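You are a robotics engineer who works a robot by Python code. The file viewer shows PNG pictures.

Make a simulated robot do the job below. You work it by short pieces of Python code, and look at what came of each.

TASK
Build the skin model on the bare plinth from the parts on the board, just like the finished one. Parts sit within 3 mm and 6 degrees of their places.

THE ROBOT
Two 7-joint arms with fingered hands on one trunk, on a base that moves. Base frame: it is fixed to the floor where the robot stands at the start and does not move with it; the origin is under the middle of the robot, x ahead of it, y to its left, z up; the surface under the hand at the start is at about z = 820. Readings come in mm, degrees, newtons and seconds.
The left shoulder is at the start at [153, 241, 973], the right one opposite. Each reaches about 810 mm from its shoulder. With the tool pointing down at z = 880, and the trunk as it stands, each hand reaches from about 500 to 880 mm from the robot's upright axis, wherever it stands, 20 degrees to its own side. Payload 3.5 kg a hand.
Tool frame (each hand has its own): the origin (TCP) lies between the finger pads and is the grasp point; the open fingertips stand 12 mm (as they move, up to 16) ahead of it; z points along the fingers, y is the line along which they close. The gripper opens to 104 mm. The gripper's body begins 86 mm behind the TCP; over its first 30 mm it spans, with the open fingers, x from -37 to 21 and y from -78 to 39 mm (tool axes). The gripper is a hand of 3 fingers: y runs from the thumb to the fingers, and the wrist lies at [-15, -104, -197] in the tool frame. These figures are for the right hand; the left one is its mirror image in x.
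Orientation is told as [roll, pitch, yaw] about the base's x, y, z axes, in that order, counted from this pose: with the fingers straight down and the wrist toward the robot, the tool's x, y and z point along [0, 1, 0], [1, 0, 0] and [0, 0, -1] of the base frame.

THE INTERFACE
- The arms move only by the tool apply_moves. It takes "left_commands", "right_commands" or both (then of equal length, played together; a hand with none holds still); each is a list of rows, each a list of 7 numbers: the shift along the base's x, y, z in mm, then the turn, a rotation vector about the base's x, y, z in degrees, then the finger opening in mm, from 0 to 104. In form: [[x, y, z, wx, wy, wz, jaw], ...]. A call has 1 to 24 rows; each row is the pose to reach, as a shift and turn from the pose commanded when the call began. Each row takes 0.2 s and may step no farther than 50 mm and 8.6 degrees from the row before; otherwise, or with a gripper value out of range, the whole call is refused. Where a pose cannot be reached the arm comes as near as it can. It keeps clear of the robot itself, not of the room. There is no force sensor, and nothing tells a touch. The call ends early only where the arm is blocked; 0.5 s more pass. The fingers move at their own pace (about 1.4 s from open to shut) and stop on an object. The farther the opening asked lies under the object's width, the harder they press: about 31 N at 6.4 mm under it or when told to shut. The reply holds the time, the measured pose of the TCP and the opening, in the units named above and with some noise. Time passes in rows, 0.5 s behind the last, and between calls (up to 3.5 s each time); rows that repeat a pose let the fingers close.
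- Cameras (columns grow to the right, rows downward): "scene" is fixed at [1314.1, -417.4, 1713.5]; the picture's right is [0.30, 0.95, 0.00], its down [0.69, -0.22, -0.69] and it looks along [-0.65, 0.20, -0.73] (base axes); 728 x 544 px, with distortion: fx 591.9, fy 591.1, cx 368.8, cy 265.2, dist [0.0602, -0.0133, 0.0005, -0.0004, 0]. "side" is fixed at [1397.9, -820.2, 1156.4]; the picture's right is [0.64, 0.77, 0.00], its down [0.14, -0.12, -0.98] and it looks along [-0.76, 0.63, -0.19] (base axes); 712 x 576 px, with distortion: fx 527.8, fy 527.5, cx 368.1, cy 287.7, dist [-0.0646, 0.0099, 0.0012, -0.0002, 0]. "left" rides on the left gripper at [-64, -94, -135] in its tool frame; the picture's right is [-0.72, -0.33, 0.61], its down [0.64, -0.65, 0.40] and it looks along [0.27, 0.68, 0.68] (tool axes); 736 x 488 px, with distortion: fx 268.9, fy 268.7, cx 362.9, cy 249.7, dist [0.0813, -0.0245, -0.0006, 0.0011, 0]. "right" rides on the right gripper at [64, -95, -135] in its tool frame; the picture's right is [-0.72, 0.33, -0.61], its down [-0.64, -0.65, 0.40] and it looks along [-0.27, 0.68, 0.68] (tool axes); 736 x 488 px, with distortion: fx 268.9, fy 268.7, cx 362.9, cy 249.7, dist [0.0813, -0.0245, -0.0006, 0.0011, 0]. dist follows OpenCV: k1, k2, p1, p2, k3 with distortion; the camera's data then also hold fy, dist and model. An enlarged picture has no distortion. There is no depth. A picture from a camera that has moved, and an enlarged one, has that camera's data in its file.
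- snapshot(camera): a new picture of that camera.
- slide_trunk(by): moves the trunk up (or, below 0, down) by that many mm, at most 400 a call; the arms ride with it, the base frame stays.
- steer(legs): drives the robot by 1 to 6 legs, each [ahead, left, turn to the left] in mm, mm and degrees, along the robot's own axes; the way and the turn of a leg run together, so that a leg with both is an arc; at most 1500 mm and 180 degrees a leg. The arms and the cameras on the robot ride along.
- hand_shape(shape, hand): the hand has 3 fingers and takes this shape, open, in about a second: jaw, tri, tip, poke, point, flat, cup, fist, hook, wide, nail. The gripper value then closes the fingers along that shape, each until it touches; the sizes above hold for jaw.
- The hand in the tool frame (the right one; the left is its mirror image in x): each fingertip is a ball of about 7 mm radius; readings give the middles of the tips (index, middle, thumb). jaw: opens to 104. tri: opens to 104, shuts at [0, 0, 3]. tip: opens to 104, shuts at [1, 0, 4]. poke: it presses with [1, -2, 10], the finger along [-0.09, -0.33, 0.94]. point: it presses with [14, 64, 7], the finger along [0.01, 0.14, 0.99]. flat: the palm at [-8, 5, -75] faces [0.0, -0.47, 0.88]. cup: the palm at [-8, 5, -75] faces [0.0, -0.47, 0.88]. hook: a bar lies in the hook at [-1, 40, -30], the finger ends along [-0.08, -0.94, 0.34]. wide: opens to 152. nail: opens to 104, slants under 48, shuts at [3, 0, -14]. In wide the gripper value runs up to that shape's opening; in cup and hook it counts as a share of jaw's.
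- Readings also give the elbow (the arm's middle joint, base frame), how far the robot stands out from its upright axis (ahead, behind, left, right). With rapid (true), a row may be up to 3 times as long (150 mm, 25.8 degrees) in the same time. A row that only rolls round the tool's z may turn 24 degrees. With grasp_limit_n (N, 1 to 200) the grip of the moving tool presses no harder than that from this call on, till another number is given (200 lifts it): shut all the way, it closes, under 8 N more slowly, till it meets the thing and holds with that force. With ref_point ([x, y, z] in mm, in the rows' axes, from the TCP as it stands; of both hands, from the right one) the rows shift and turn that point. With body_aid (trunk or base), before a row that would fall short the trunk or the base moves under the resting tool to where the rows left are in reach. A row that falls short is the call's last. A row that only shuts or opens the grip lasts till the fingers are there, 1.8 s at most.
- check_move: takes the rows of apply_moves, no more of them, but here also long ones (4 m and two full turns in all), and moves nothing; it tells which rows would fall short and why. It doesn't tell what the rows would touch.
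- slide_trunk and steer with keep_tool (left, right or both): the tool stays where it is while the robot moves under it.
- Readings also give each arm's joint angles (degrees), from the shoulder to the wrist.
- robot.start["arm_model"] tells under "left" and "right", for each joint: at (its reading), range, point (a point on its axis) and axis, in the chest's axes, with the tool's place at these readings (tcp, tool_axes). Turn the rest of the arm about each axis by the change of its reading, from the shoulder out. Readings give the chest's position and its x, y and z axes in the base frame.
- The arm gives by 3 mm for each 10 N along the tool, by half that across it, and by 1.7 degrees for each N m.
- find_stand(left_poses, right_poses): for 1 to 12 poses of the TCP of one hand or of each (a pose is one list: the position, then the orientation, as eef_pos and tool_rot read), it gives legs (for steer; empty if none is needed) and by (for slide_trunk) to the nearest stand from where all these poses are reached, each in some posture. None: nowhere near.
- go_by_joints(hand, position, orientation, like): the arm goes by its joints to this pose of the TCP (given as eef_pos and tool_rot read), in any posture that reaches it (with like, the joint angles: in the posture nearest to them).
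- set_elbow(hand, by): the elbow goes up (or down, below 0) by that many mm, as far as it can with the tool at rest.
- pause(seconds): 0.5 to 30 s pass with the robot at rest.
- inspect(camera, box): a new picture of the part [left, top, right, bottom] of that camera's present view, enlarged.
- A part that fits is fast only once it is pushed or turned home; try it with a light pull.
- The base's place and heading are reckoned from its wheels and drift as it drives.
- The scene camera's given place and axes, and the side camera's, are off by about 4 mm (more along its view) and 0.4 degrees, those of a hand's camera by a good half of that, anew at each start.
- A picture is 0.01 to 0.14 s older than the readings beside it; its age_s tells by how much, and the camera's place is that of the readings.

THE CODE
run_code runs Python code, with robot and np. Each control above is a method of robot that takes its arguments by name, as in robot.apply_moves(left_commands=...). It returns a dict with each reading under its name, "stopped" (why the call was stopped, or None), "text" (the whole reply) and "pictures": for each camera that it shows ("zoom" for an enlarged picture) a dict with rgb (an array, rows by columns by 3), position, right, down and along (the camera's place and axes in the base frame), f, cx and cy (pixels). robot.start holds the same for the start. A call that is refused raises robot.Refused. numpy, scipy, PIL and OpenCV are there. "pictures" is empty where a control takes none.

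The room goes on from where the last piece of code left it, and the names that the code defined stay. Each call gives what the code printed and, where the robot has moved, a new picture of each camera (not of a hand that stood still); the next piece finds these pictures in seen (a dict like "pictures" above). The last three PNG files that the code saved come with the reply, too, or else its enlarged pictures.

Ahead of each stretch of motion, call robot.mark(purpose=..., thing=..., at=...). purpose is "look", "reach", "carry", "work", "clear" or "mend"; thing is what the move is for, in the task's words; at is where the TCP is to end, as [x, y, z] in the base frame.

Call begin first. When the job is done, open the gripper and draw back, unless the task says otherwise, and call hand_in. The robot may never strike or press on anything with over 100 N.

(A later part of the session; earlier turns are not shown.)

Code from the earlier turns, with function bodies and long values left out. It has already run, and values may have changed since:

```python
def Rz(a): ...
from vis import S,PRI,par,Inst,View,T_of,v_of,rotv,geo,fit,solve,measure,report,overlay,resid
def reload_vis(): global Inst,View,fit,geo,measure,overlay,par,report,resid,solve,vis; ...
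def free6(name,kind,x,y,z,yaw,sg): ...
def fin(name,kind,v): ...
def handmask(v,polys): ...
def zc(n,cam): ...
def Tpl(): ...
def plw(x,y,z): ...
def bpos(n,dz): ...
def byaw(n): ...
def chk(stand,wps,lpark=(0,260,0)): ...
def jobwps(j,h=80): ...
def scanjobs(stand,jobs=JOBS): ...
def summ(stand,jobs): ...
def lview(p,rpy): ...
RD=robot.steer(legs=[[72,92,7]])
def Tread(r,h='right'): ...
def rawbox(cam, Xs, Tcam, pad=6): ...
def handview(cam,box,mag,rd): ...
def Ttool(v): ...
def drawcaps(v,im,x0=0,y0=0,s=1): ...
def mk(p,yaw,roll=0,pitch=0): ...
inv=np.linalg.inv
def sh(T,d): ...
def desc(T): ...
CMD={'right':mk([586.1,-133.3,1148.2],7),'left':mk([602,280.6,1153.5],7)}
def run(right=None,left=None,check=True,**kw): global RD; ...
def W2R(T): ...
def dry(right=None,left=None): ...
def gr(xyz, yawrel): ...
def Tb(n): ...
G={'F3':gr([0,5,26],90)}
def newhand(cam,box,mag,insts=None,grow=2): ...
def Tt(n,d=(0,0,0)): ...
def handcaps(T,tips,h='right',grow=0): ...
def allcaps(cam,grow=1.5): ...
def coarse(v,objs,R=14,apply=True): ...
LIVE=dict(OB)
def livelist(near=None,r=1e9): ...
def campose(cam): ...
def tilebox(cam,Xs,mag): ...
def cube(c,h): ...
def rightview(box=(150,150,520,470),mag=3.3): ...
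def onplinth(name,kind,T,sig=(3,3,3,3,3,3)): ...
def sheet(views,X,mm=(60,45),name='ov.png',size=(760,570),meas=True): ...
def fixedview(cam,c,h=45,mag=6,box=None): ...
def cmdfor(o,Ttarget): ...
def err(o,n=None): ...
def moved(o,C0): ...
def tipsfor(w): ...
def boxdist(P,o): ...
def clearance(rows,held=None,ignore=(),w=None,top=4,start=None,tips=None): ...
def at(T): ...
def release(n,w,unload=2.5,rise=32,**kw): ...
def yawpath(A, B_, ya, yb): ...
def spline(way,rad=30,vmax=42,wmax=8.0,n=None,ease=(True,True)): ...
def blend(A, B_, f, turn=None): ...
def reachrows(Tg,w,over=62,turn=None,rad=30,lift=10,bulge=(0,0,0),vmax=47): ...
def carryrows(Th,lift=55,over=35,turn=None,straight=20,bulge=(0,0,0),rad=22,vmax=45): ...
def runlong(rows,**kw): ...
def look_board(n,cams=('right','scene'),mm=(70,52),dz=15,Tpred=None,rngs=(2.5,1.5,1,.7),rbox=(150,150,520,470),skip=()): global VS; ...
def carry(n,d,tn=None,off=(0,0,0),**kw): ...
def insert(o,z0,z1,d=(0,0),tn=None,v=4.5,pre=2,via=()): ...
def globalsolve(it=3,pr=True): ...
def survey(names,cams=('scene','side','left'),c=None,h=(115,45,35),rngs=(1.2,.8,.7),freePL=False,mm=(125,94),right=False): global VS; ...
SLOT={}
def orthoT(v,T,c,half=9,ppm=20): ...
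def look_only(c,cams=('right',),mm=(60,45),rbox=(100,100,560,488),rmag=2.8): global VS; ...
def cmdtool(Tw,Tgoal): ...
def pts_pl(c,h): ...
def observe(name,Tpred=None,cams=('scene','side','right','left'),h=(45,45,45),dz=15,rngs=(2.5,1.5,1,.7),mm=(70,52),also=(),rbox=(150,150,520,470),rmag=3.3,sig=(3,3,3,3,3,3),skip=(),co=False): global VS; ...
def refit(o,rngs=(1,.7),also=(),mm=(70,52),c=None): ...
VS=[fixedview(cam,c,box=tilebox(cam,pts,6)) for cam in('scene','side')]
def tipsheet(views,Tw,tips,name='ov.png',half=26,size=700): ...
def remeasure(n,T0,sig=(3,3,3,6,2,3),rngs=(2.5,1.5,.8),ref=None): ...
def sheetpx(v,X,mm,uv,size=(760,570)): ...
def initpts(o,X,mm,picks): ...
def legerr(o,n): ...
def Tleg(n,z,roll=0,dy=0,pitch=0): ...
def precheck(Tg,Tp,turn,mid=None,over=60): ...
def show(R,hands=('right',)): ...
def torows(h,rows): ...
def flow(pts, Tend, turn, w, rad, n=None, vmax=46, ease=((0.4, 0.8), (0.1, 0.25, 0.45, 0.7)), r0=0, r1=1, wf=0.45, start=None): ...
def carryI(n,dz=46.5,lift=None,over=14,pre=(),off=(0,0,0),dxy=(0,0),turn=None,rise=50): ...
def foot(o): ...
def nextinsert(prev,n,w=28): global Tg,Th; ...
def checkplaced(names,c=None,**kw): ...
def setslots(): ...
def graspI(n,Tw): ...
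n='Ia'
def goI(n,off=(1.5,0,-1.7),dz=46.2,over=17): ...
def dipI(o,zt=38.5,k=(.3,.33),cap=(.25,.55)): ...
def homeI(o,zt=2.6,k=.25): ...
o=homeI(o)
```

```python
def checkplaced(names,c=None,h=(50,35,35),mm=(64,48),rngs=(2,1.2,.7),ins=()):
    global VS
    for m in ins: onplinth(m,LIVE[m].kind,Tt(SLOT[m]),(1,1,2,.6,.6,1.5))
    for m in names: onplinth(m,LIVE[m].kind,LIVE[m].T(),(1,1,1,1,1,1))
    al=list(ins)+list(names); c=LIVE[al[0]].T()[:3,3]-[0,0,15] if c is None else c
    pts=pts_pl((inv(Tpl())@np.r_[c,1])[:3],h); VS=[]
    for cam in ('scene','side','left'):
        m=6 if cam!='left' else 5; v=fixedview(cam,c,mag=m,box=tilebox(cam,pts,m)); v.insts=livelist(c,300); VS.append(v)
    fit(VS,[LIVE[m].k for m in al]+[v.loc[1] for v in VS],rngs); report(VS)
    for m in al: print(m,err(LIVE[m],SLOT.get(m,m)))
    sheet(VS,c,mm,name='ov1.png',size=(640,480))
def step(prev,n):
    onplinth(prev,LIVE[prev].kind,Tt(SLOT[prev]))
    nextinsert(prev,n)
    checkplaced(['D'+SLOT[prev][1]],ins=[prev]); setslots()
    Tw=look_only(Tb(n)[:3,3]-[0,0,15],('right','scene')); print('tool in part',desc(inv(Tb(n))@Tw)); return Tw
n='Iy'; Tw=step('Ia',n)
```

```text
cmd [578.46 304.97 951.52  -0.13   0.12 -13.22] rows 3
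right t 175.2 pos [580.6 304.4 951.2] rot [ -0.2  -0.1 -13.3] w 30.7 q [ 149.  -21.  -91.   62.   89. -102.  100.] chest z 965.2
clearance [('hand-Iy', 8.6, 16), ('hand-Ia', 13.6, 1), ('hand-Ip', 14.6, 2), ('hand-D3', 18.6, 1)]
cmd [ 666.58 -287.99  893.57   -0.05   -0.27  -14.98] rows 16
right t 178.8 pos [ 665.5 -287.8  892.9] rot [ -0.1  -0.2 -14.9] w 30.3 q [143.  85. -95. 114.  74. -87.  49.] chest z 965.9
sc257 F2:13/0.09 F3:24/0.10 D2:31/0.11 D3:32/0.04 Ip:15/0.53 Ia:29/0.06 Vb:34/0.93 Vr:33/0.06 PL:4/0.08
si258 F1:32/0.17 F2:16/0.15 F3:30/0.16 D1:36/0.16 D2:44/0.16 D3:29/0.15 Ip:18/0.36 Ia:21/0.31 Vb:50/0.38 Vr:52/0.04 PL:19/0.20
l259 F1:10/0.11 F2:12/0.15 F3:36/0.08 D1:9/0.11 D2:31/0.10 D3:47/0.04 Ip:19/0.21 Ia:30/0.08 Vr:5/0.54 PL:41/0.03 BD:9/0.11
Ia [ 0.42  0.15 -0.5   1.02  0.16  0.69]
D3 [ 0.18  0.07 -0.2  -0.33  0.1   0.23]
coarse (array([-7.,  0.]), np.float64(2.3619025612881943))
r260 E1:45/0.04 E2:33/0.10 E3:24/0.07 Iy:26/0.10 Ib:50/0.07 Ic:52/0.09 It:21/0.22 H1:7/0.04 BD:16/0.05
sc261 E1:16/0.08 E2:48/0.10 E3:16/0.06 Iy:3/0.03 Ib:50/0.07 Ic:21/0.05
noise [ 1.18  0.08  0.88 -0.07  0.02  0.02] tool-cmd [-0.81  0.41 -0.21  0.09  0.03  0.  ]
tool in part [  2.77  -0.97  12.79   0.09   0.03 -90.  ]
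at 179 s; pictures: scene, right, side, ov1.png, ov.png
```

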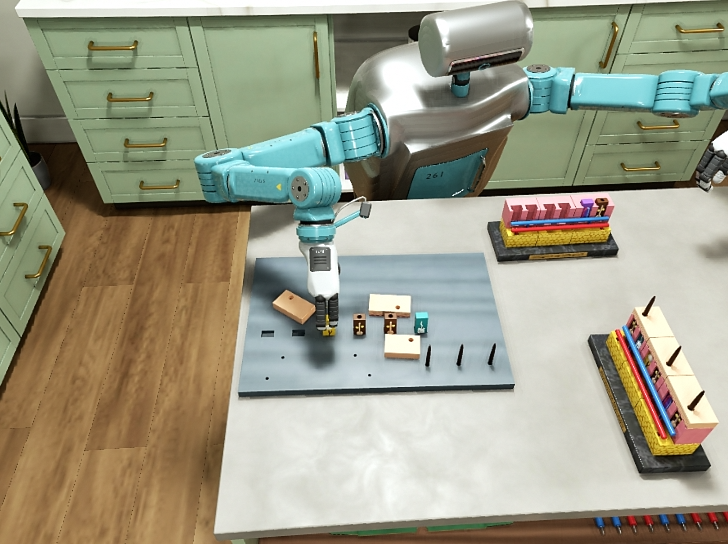

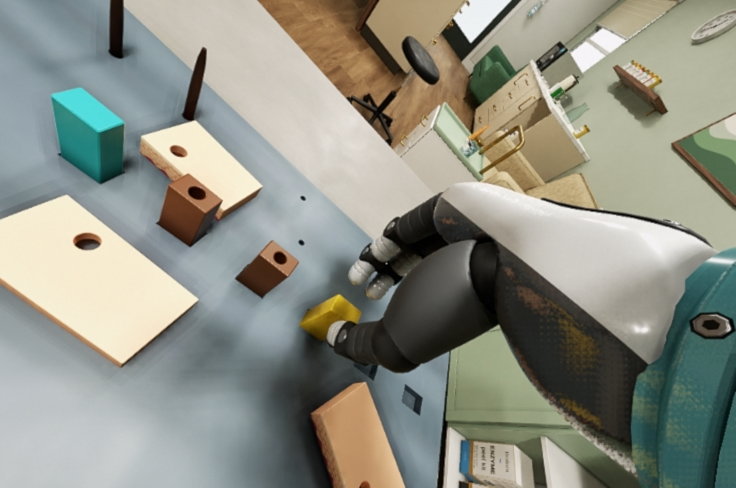

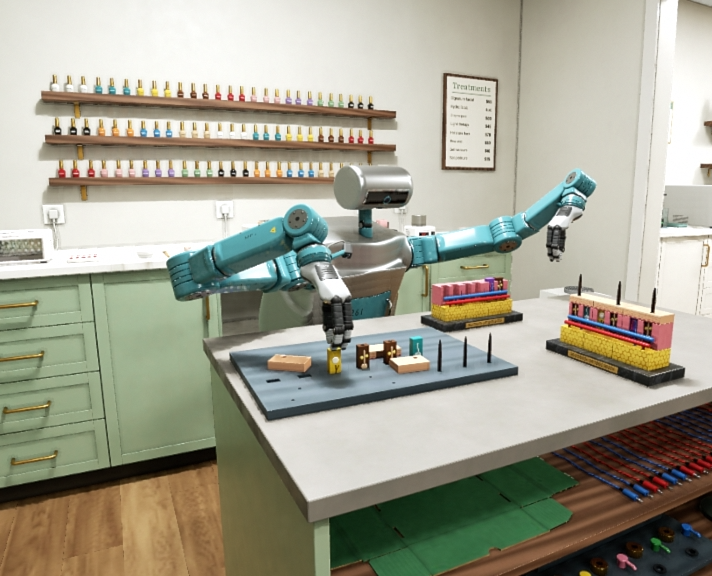

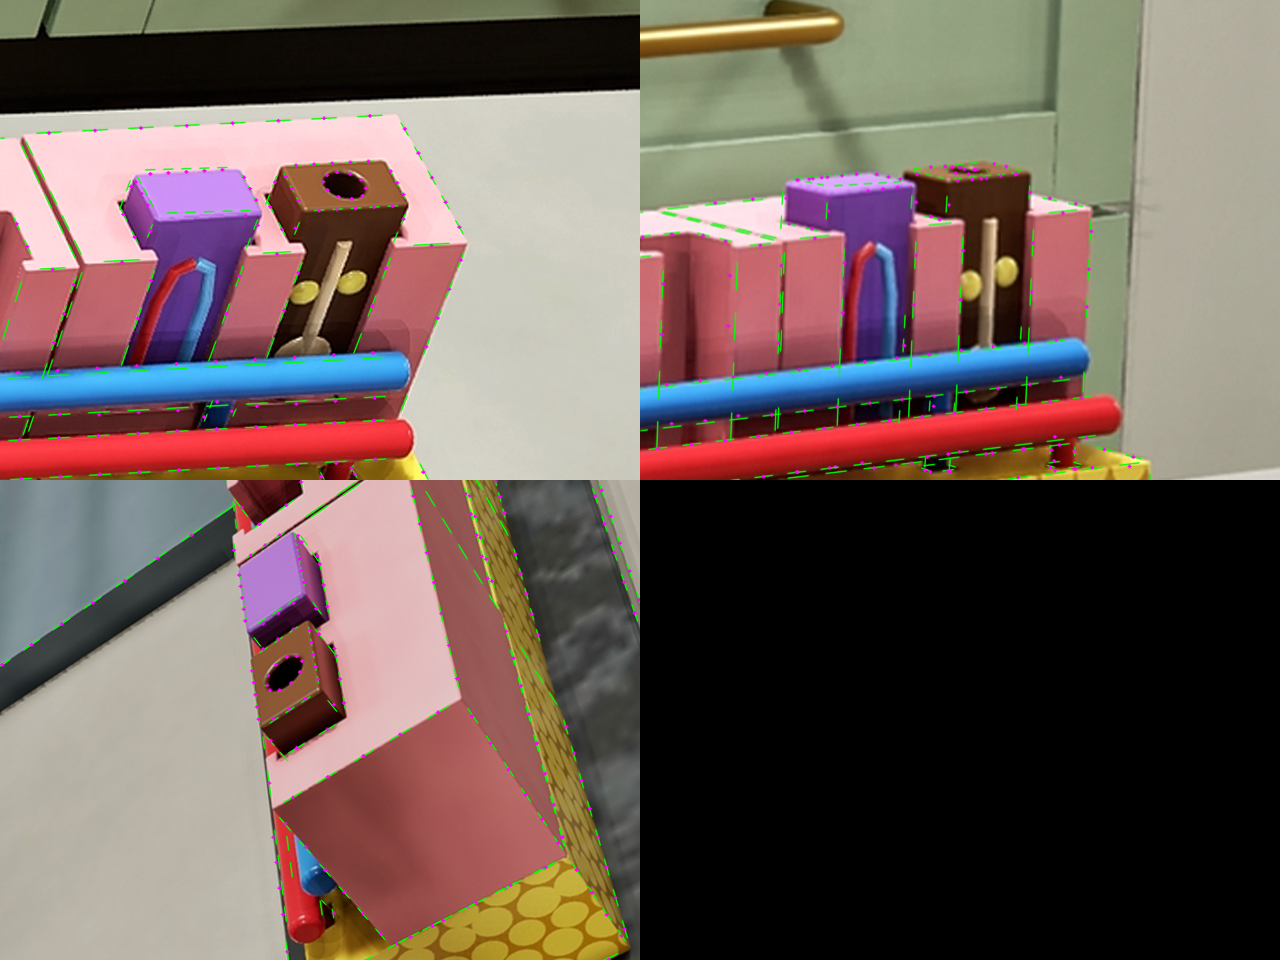

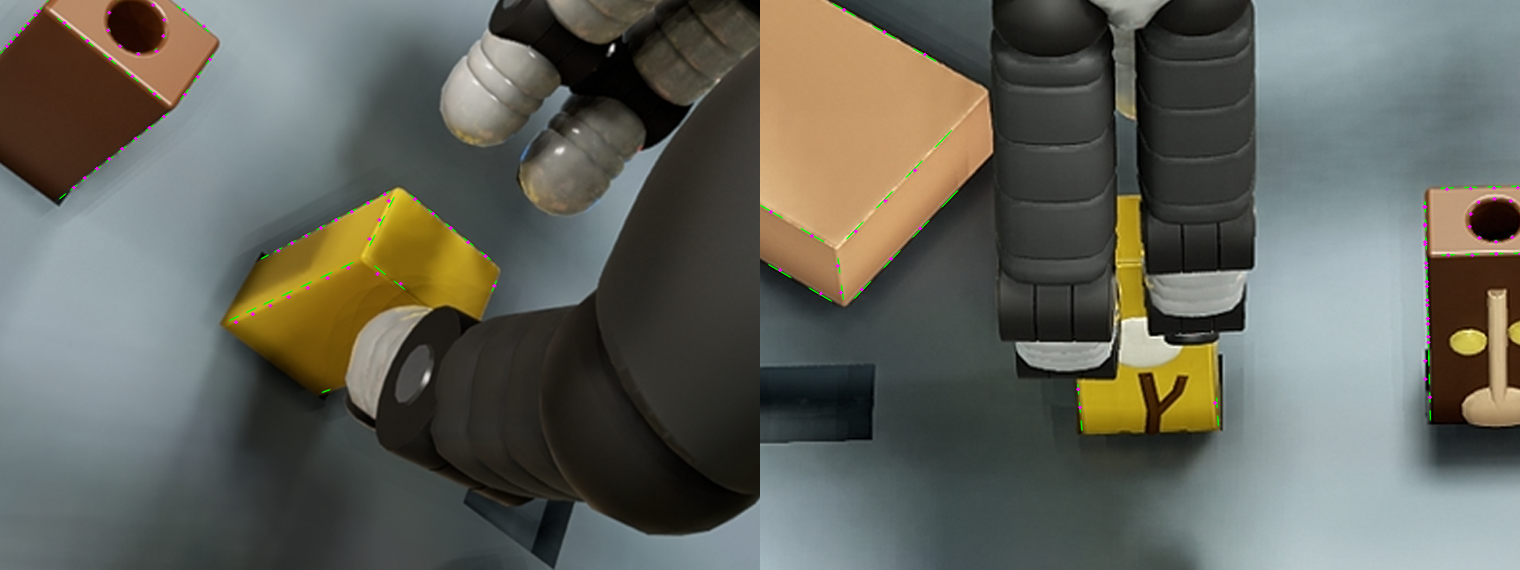

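```python
VSh=VS
survey(['Vb','Vr','F1','F2','F3','D1','D2','D3'],rngs=(2.5,1.5,.8,.7),c=plw(0,0,45),h=(115,45,45))
checkplaced([],ins=['Ip','Ia']); setslots()
```

```text
sc270 F1:36/0.07 F2:16/0.33 F3:24/0.14 D1:59/0.09 D2:37/0.04 D3:36/0.06 Ip:16/0.44 Ia:29/0.11 Vb:52/0.05 Vr:50/0.04 PL:32/0.16
si271 F1:46/0.14 F2:16/0.17 F3:30/0.16 D1:62/0.11 D2:32/0.11 D3:30/0.11 Ip:16/0.27 Ia:24/0.30 Vb:50/0.10 Vr:52/0.08 PL:31/0.46 BD:12/0.05
l272 F1:10/0.06 F2:13/0.09 F3:39/0.07 D1:46/0.06 D2:27/0.08 D3:48/0.04 Ip:19/0.17 Ia:30/0.10 Vb:1/0.07 Vr:4/0.11 PL:56/0.02 BD:16/0.03
Vb [-0.74 -0.29 -0.01  3.11  0.14  0.35]
Vr [-0.42 -0.3   0.09  0.91 -0.09 -0.03]
F1 [-0.02 -0.36  0.71  0.14 -0.17 -0.65]
F2 [ 0.02 -0.6   1.21  0.32  0.04  0.08]
F3 [-0.61  0.06  0.64 -0.12  0.37  0.21]
D1 [-0.64  0.46 -0.09 -0.04  0.02 -0.6 ]
D2 [-0.7   0.05 -0.14  0.19  0.06  0.02]
D3 [ 0.05  0.14 -0.12 -0.31  0.2   0.22]
sc275 F1:5/0.23 F2:16/0.32 F3:24/0.12 D1:11/0.12 D2:37/0.03 D3:36/0.07 Ip:19/0.09 Ia:29/0.07 Vb:43/0.05 Vr:41/0.04 PL:4/0.02
si276 F1:41/0.15 F2:16/0.24 F3:30/0.14 D1:55/0.10 D2:34/0.08 D3:29/0.13 Ip:24/0.18 Ia:21/0.23 Vb:50/0.08 Vr:52/0.09 PL:21/0.37 BD:1/0.14
l277 F1:10/0.06 F2:12/0.13 F3:30/0.05 D1:25/0.03 D2:34/0.10 D3:47/0.04 Ip:19/0.17 Ia:30/0.10 Vb:1/0.04 Vr:4/0.10 PL:35/0.04 BD:10/0.10
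Ip [ 0.26 -0.4  -0.4   2.03  0.08  0.52]
Ia [ 0.   -0.1  -0.42  1.04  0.09  0.77]
at 179 s; pictures: ov.png, ov1.png
```

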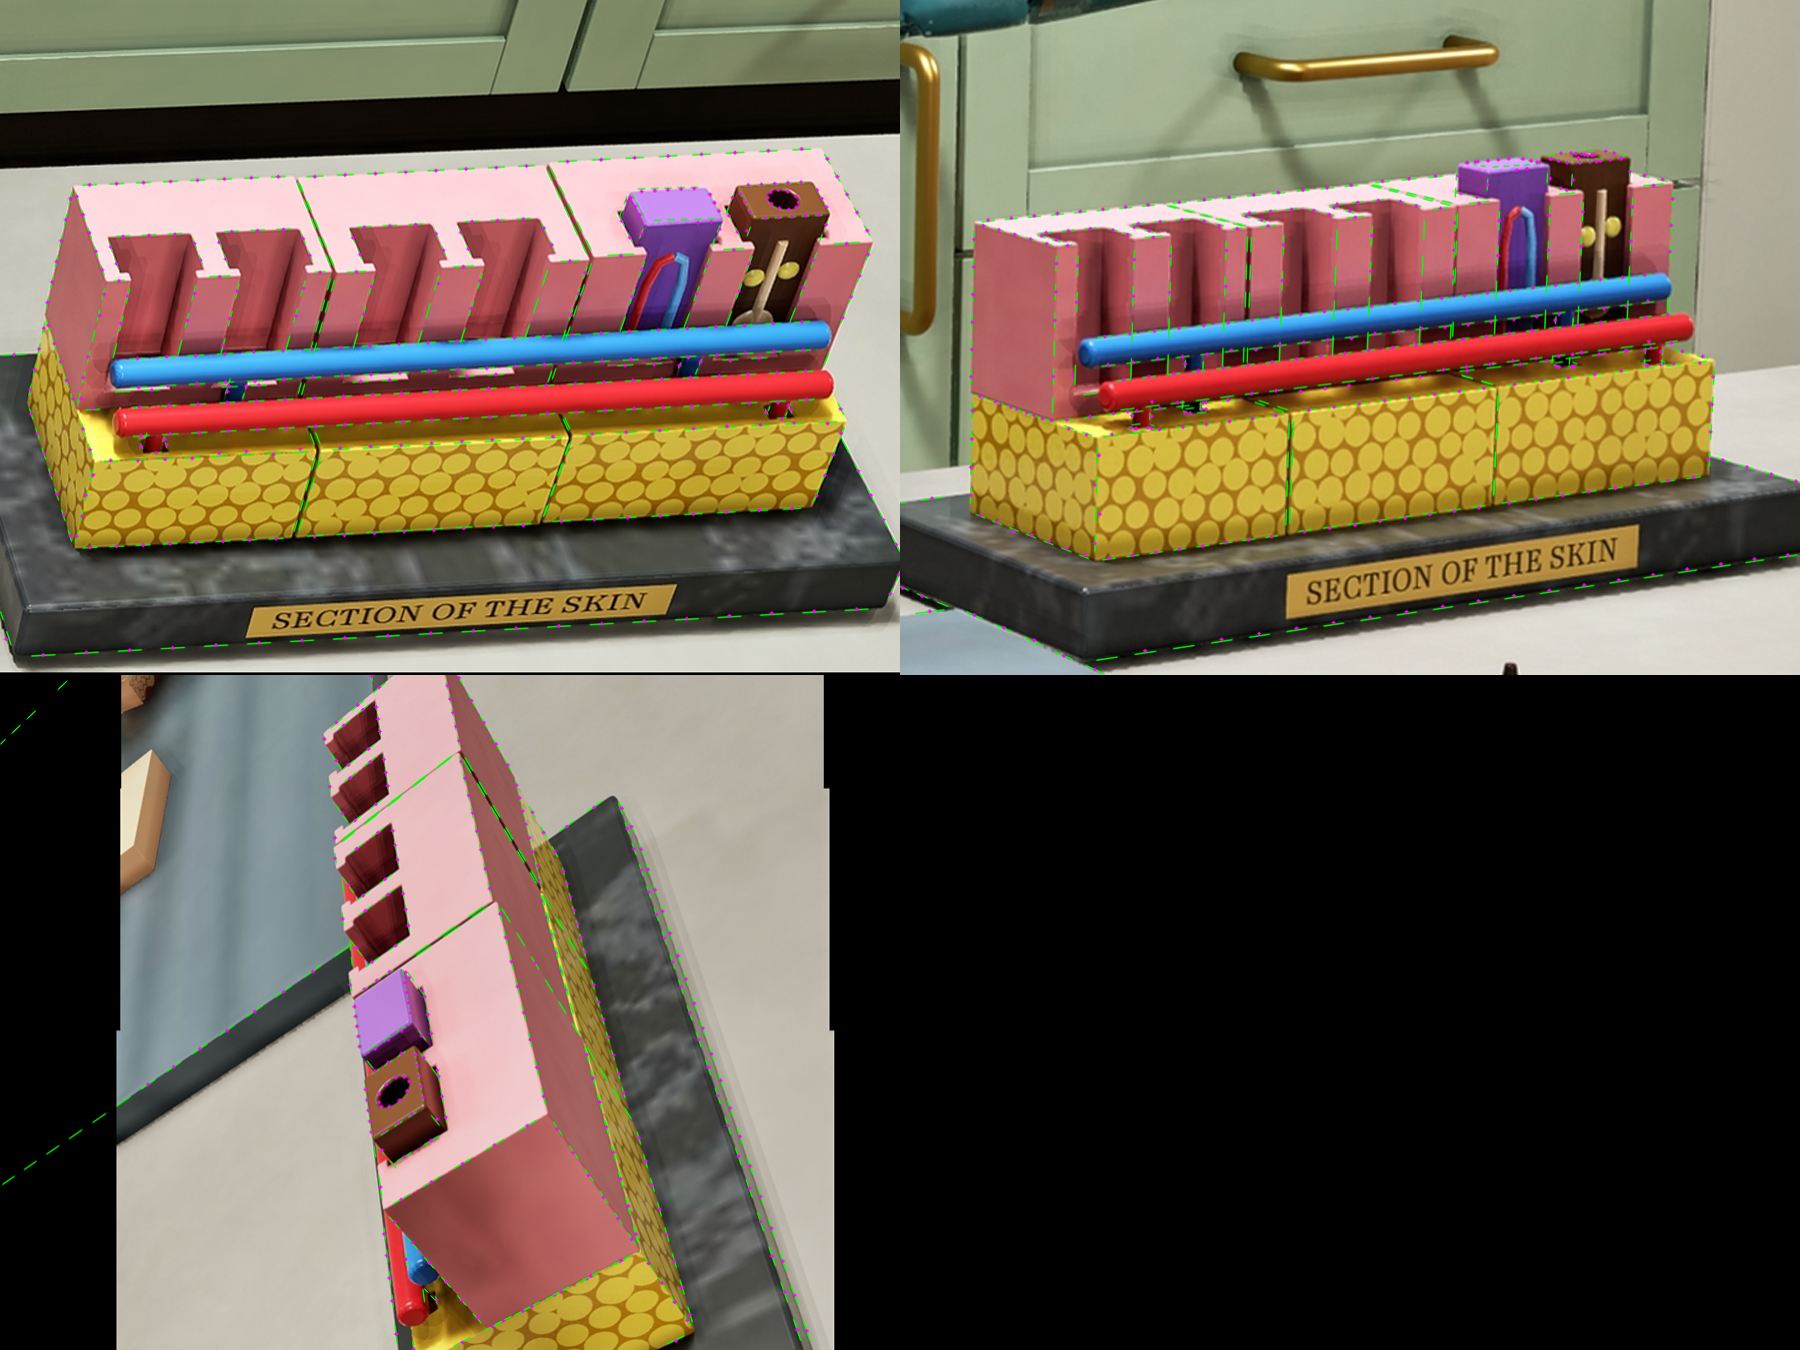

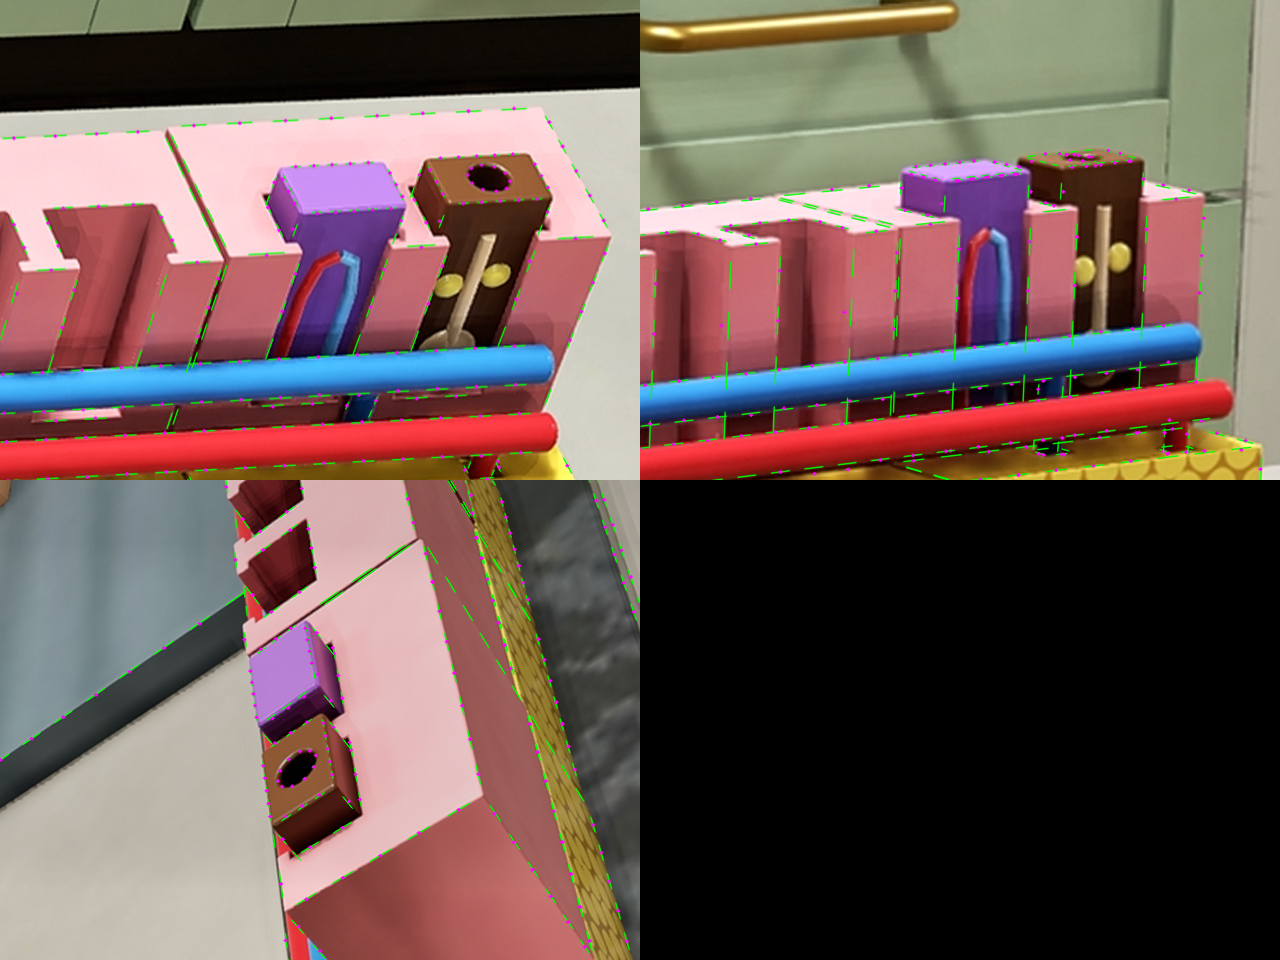

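```python
def flat(m,z):
    v=v_of(inv(Tpl())@LIVE[m].T()); v[2]=z; v[3:5]=0; old=LIVE[m]; x=onplinth(m,old.kind,Tpl()@T_of(v),(1,1,.03,.03,.03,1))
    for v_ in VS: v_.insts=[x if y is old else y for y in v_.insts]; v_.m.pop(old,None)
    return x
VS=[fixedview(cam,plw(0,0,40),mag=m,box=tilebox(cam,pts_pl(np.array([0,0,45.]),(115,45,45)),m)) for cam,m in (('scene',6),('side',6),('left',5))]
for v in VS: v.insts=livelist(plw(0,0,40),300)
xs=[flat(m,0.1) for m in ('F1','F2','F3')]+[flat(m,34.2) for m in ('D1','D2','D3')]
fit(VS,[x.k for x in xs]+[v.loc[1] for v in VS],(1.2,.8,.7)); report(VS)
for x in xs: print(x.name,err(x))
setslots()
graspI(n,Tw)
```

```text
sc278 F1:37/0.13 F2:16/0.17 F3:24/0.20 D1:59/0.09 D2:37/0.02 D3:36/0.05 Ip:19/0.08 Ia:29/0.07 Vb:52/0.05 Vr:50/0.04 PL:32/0.15
si279 F1:46/0.34 F2:16/0.50 F3:30/0.33 D1:62/0.14 D2:40/0.16 D3:29/0.12 Ip:24/0.16 Ia:24/0.43 Vb:50/0.13 Vr:52/0.13 PL:31/0.39 BD:12/0.10
l280 F1:17/0.16 F2:14/0.15 F3:39/0.08 D1:46/0.07 D2:34/0.12 D3:51/0.08 Ip:19/0.19 Ia:30/0.09 Vb:1/0.07 Vr:4/0.11 PL:56/0.06 BD:16/0.02
F1 [ 0.11 -0.21  0.21 -0.03  0.01 -0.64]
F2 [ 0.02 -0.39  0.17 -0.03  0.01 -0.08]
F3 [-0.46  0.2   0.22 -0.04 -0.01  0.06]
D1 [-0.62  0.48 -0.1  -0.    0.   -0.62]
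D2 [-0.68 -0.13 -0.12 -0.01  0.01  0.03]
D3 [ 0.23  0.32 -0.14 -0.05  0.02  0.2 ]
cmd [ 667.39 -288.39  880.79   -0.14   -0.3   -14.98] rows 4
right t 181.0 pos [ 665.7 -288.4  882.2] rot [ -0.1  -0.2 -14.9] w 10.4 q [141.  86. -96. 115.  73. -86.  49.] chest z 965.9
[[5.8, 11.5, 4.4], [-10.9, 10.9, 4.1], [-0.3, -16.3, 3.6]]
r288 E1:18/0.04 E2:26/0.08 E3:11/0.11 Iy:17/0.11 Ib:50/0.06 Ic:52/0.10 BD:12/0.07
sc289 E1:16/0.09 E2:47/0.10 E3:16/0.06 Iy:3/0.10 Ib:50/0.07 Ic:21/0.56
si290 E1:4/0.09 E2:42/0.19 E3:6/0.10 Iy:16/0.11 Ib:47/0.08 Ic:34/0.07 BD:18/0.26
Iy moved [-0.15  1.65 -0.19 -0.9   0.03  0.97]
tool-cmd [-1.05  0.36  0.3   0.23  0.01  0.04] tool in part [  2.59  -3.29   0.66   0.17   0.88 -90.94]
r288 E1:18/0.06 E2:26/0.09 E3:11/0.08 Ib:50/0.05 Ic:52/0.08 BD:13/0.04 Iy:21/0.11
sc289 E1:15/0.08 E2:47/0.11 E3:16/0.06 Ib:50/0.07 Ic:21/0.05 Iy:3/0.12
si290 E1:4/0.10 E2:42/0.20 E3:6/0.07 Ib:47/0.08 Ic:34/0.07 BD:18/0.28 Iy:19/0.11
Iy [ 0.11  2.15  0.34 -1.77  0.48  0.84] [0.16 0.14 0.21 0.31 0.39 0.43]
G [  2.35  -3.72   0.16   0.57   1.75 -90.83]
at 181 s; pictures: scene, right, side, ov.png
```

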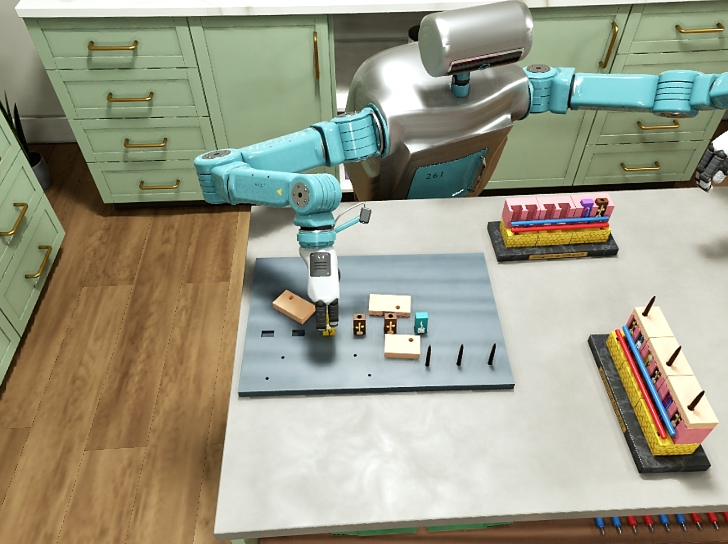

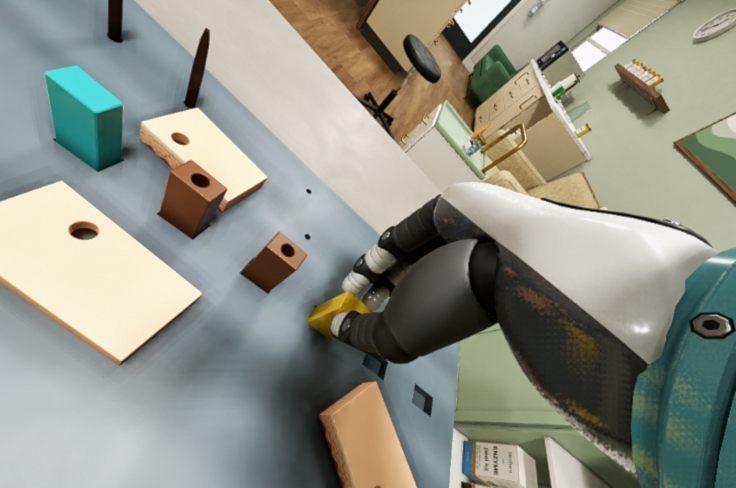

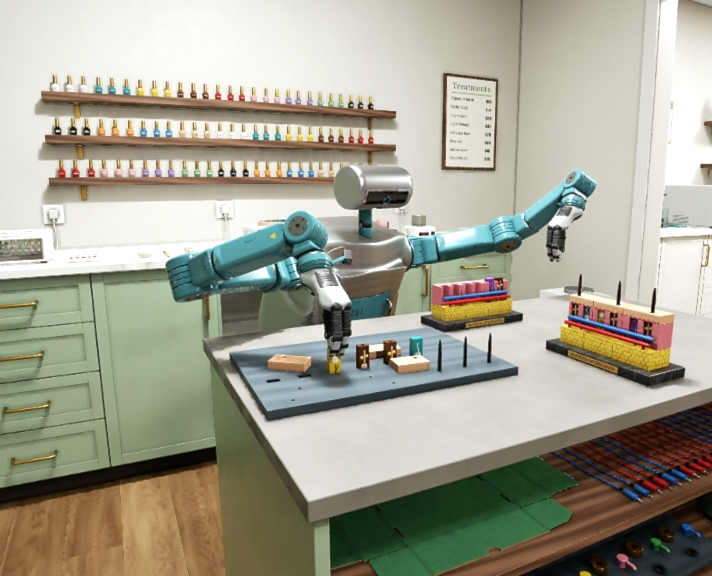

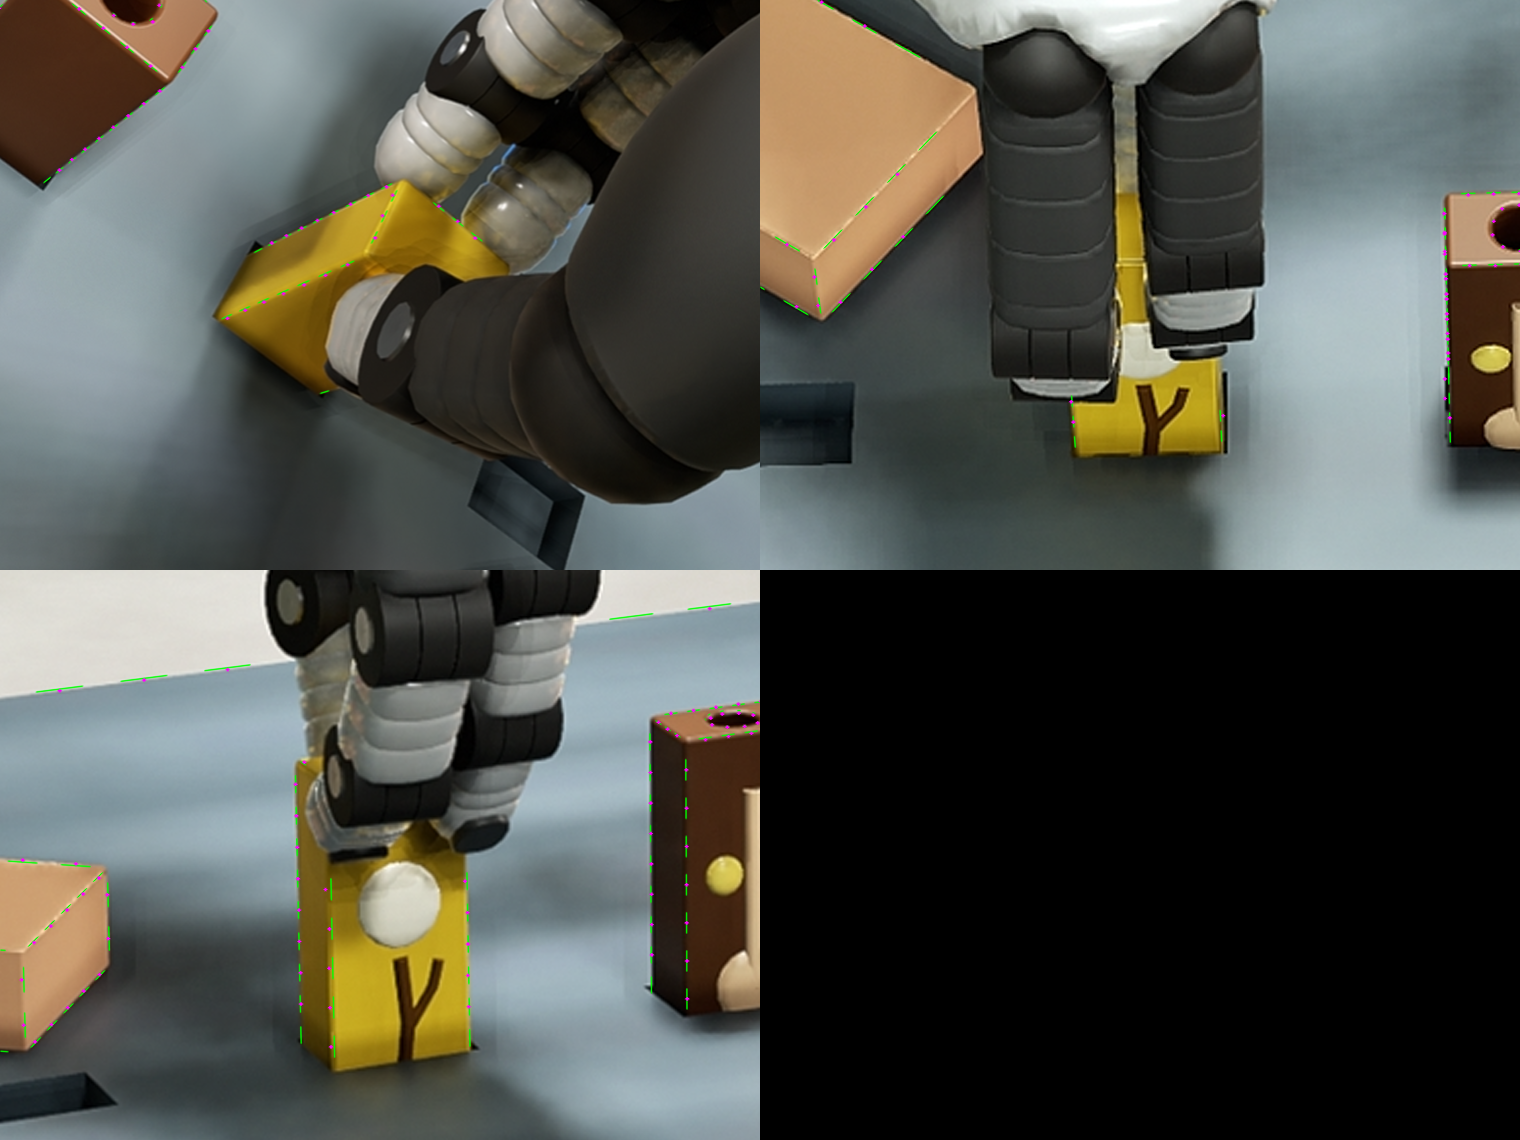

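```python
def goI(n,off=(2,0,-1.5),dz=46.2,over=17):
    C=CMD['right']; d=-.6*(LIVE[n].T()[:3,3]-Tb(n)[:3,3]); d[2]=0
    pre=[(sh(C,d+[0,0,z]),0) for z in (2,6.5,14)]
    Gm=G[n].copy(); G[n]=blend(Gm,gr([desc(Gm)[0],-3.1,desc(Gm)[2]],1.0),.6)
    rows,cl=carryI(n,dz=dz,pre=pre,off=off,over=over,rise=58)
    bad=[c for c in cl if c[1][0]<2.5 and c[0]!='part-BD']
    if bad: raise RuntimeError(bad)
    runlong(rows)
    o=observe(n,Tpred=Tt(SLOT[n],(0,0,dz)),dz=-40,h=(45,45,55),rngs=(3,2,1.2,.7),mm=(64,48),also=('D'+SLOT[n][1],)); setslots()
    print('err',err(o,SLOT[n]),'foot',foot(o),RD['right_fingertips']); return o
o=goI(n)
```

```text
clearance [('part-BD', -4.8, 2), ('part-D2', 5.0, 19), ('part-D1', 10.8, 19), ('part-Ib', 27.9, 6), ('hand-Ib', 30.5, 1)]
cmd [556.77 202.42 981.14   0.22   0.68 -12.55] rows 19
right t 185.4 pos [555.5 202.3 981.2] rot [  0.    0.4 -12.7] w 9.1 q [ 155.    0.  -89.   92.   97. -102.  108.] chest z 966.3
sc293 F1:27/0.14 F2:9/0.34 F3:24/0.21 D1:60/0.05 D2:31/0.11 D3:34/0.03 Ip:19/0.10 Ia:29/0.11 Iy:32/0.06 Vb:52/0.04 Vr:50/0.05 PL:2/0.09
si294 F1:45/0.34 F2:16/0.44 F3:30/0.33 D1:64/0.10 D2:36/0.11 D3:29/0.15 Ip:24/0.18 Ia:24/0.39 Iy:33/0.10 Vb:51/0.16 Vr:52/0.13 PL:16/0.18
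r295 F1:20/0.08 F2:16/0.17 F3:9/0.17 D1:31/0.11 D2:31/0.09 D3:26/0.07 Ip:20/0.05 Ia:34/0.07 Iy:28/0.07 Vb:2/0.14 Vr:2/0.53 PL:32/0.11 BD:11/0.06
l296 F1:16/0.13 F2:14/0.27 F3:6/0.21 D1:34/0.08 D2:28/0.09 D3:31/0.07 Ip:19/0.23 Ia:30/0.08 Iy:34/0.10 Vr:1/0.08 PL:17/0.09 BD:33/0.07
Iy err [-1.48  0.84 45.99  1.43 -0.54 -4.11] sd [0.07 0.09 0.05 0.14 0.11 0.18]
   D2 err [-0.59 -0.07 -0.11  0.04  0.02 -0.16]
tool-cmd [ 0.16 -0.83 -1.16 -0.25 -0.25 -0.2 ] tool in part [  2.8   -2.36   0.75  -0.55  -0.98 -85.83]
err [-1.55  0.76 45.99  1.43 -0.54 -4.11] foot [-1.06  2.03 46.01] [[5.8, 11.5, 4.4], [-11.1, 10.2, 4.2], [0.8, -14.4, 3.3]]
at 185 s; pictures: scene, right, side, ov.png
```

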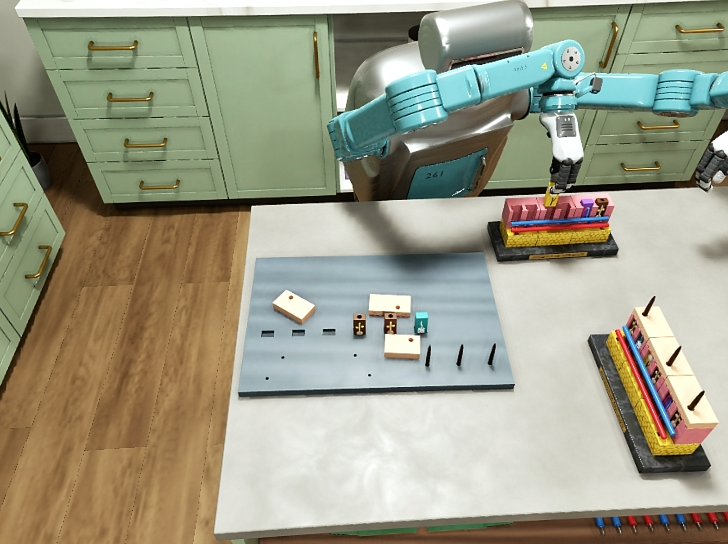

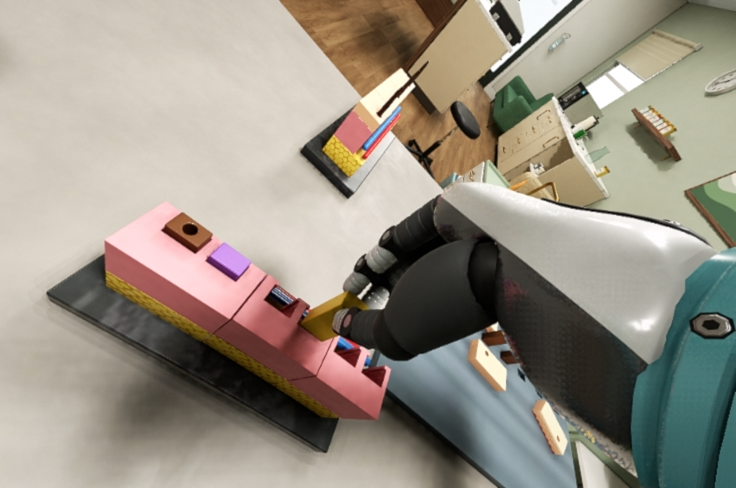

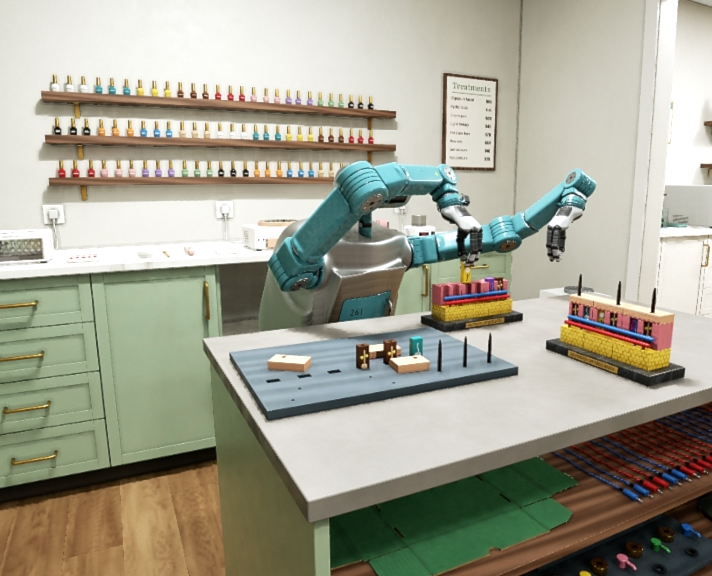

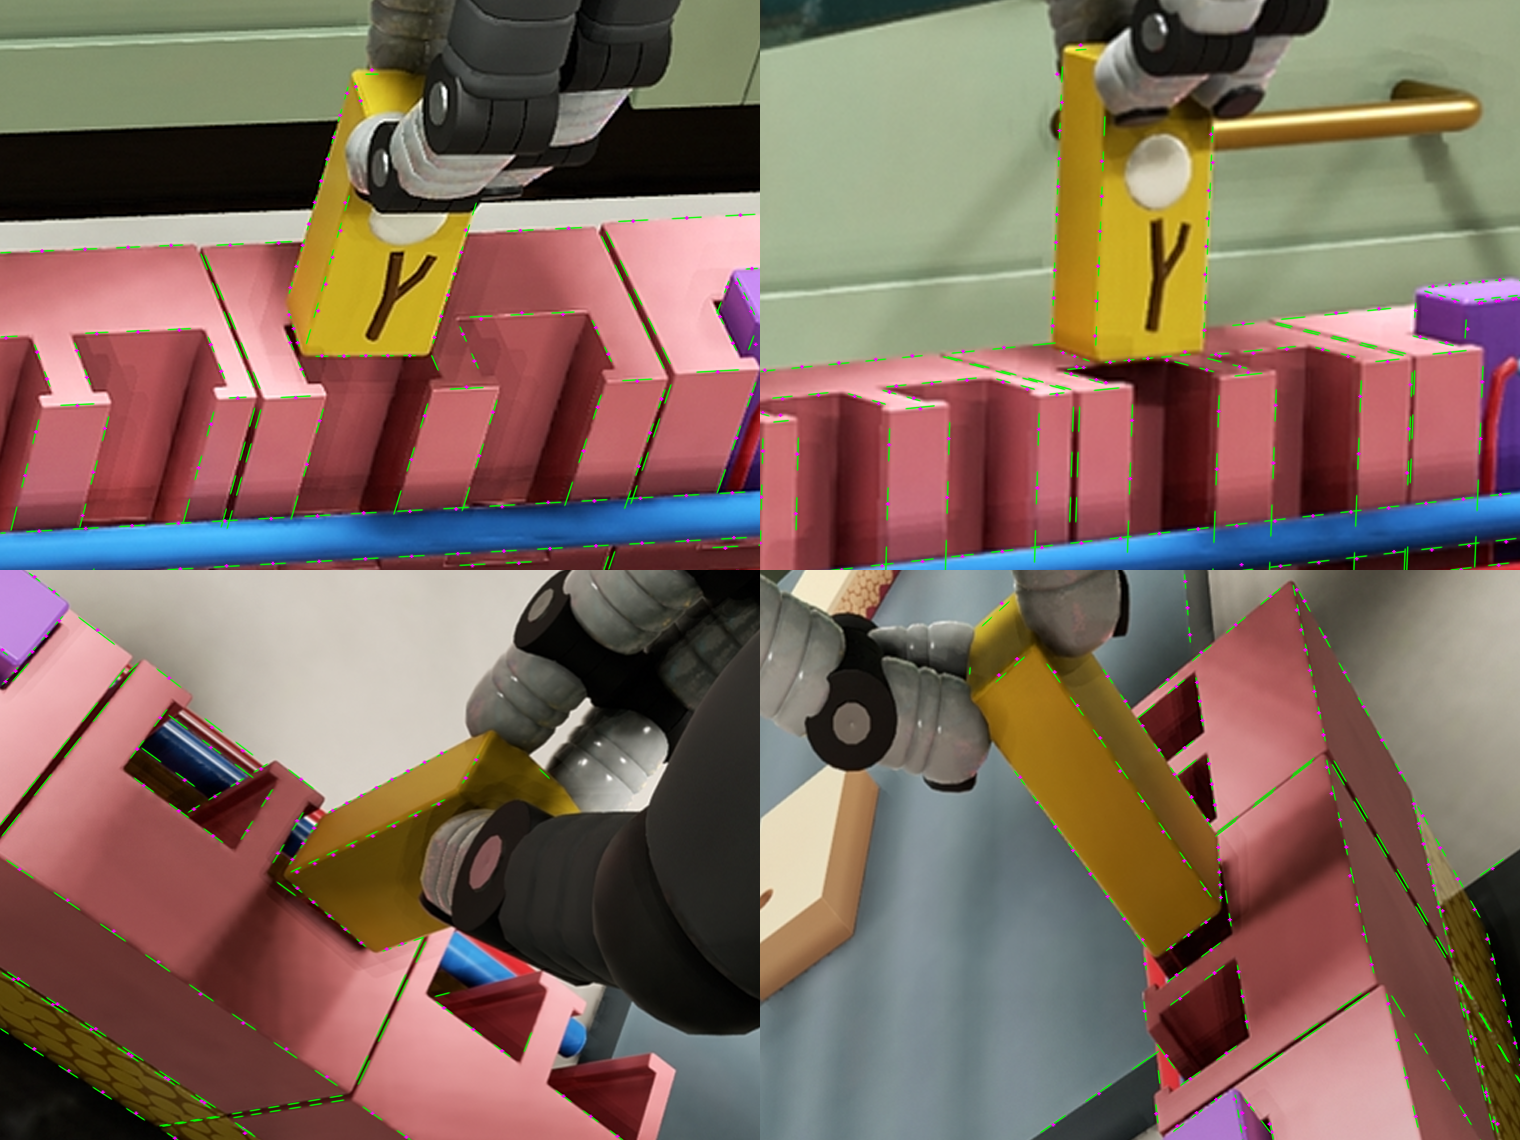

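```python
def alignI(o,z=44.6):
    n=o.name; e=err(o,SLOT[n]); d=[np.clip(.3*e[0],-.25,.25),np.clip(.33*e[1],-.5,.5)]
    C0=CMD['right'].copy(); Ta=cmdfor(o,Tt(SLOT[n],(d[0],d[1],z)))
    run([(blend(C0,Ta,.6),0),(Ta,0)])
    o=observe(n,Tpred=moved(o,C0),dz=-40,h=(45,45,55),rngs=(1.5,1,.7),mm=(64,48),also=('D'+SLOT[n][1],)); setslots(); print('foot',foot(o)); return o
o=alignI(o)
```

```text
cmd [557.3  203.8  979.77  -0.33  -0.74  -8.44] rows 2
right t 186.3 pos [558.5 204.3 981.6] rot [-0.2 -0.9 -8.5] w 9.1 q [ 155.    1.  -88.   94.   95. -101.  105.] chest z 966.3
sc298 F1:27/0.15 F2:9/0.36 F3:24/0.21 D1:60/0.06 D2:29/0.09 D3:34/0.03 Ip:19/0.10 Ia:29/0.11 Iy:33/0.07 Vb:52/0.04 Vr:50/0.05 PL:2/0.09
si299 F1:46/0.34 F2:16/0.45 F3:30/0.32 D1:64/0.12 D2:35/0.12 D3:29/0.14 Ip:24/0.16 Ia:24/0.34 Iy:35/0.11 Vb:49/0.13 Vr:52/0.13 PL:19/0.20
r300 F1:20/0.09 F2:16/0.16 F3:9/0.17 D1:42/0.09 D2:34/0.09 D3:29/0.07 Ip:22/0.08 Ia:34/0.06 Iy:27/0.08 Vb:2/0.11 Vr:2/0.53 PL:29/0.12 BD:7/0.05
l301 F1:16/0.12 F2:14/0.25 F3:6/0.21 D1:37/0.07 D2:30/0.09 D3:31/0.07 Ip:19/0.24 Ia:30/0.09 Iy:31/0.07 PL:18/0.09 BD:32/0.08
Iy err [ 0.47 -0.98 45.7  -0.05 -0.29 -0.55] sd [0.07 0.09 0.05 0.14 0.11 0.19]
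   D2 err [-0.61 -0.09 -0.1   0.03  0.02 -0.1 ]
tool-cmd [ 1.52 -0.48  0.08  0.13 -0.35 -0.11] tool in part [  2.73  -2.27   0.85  -0.47  -1.01 -85.17]
foot [ 0.74 -1.   45.7 ]
at 186 s; pictures: scene, right, side, ov.png
```

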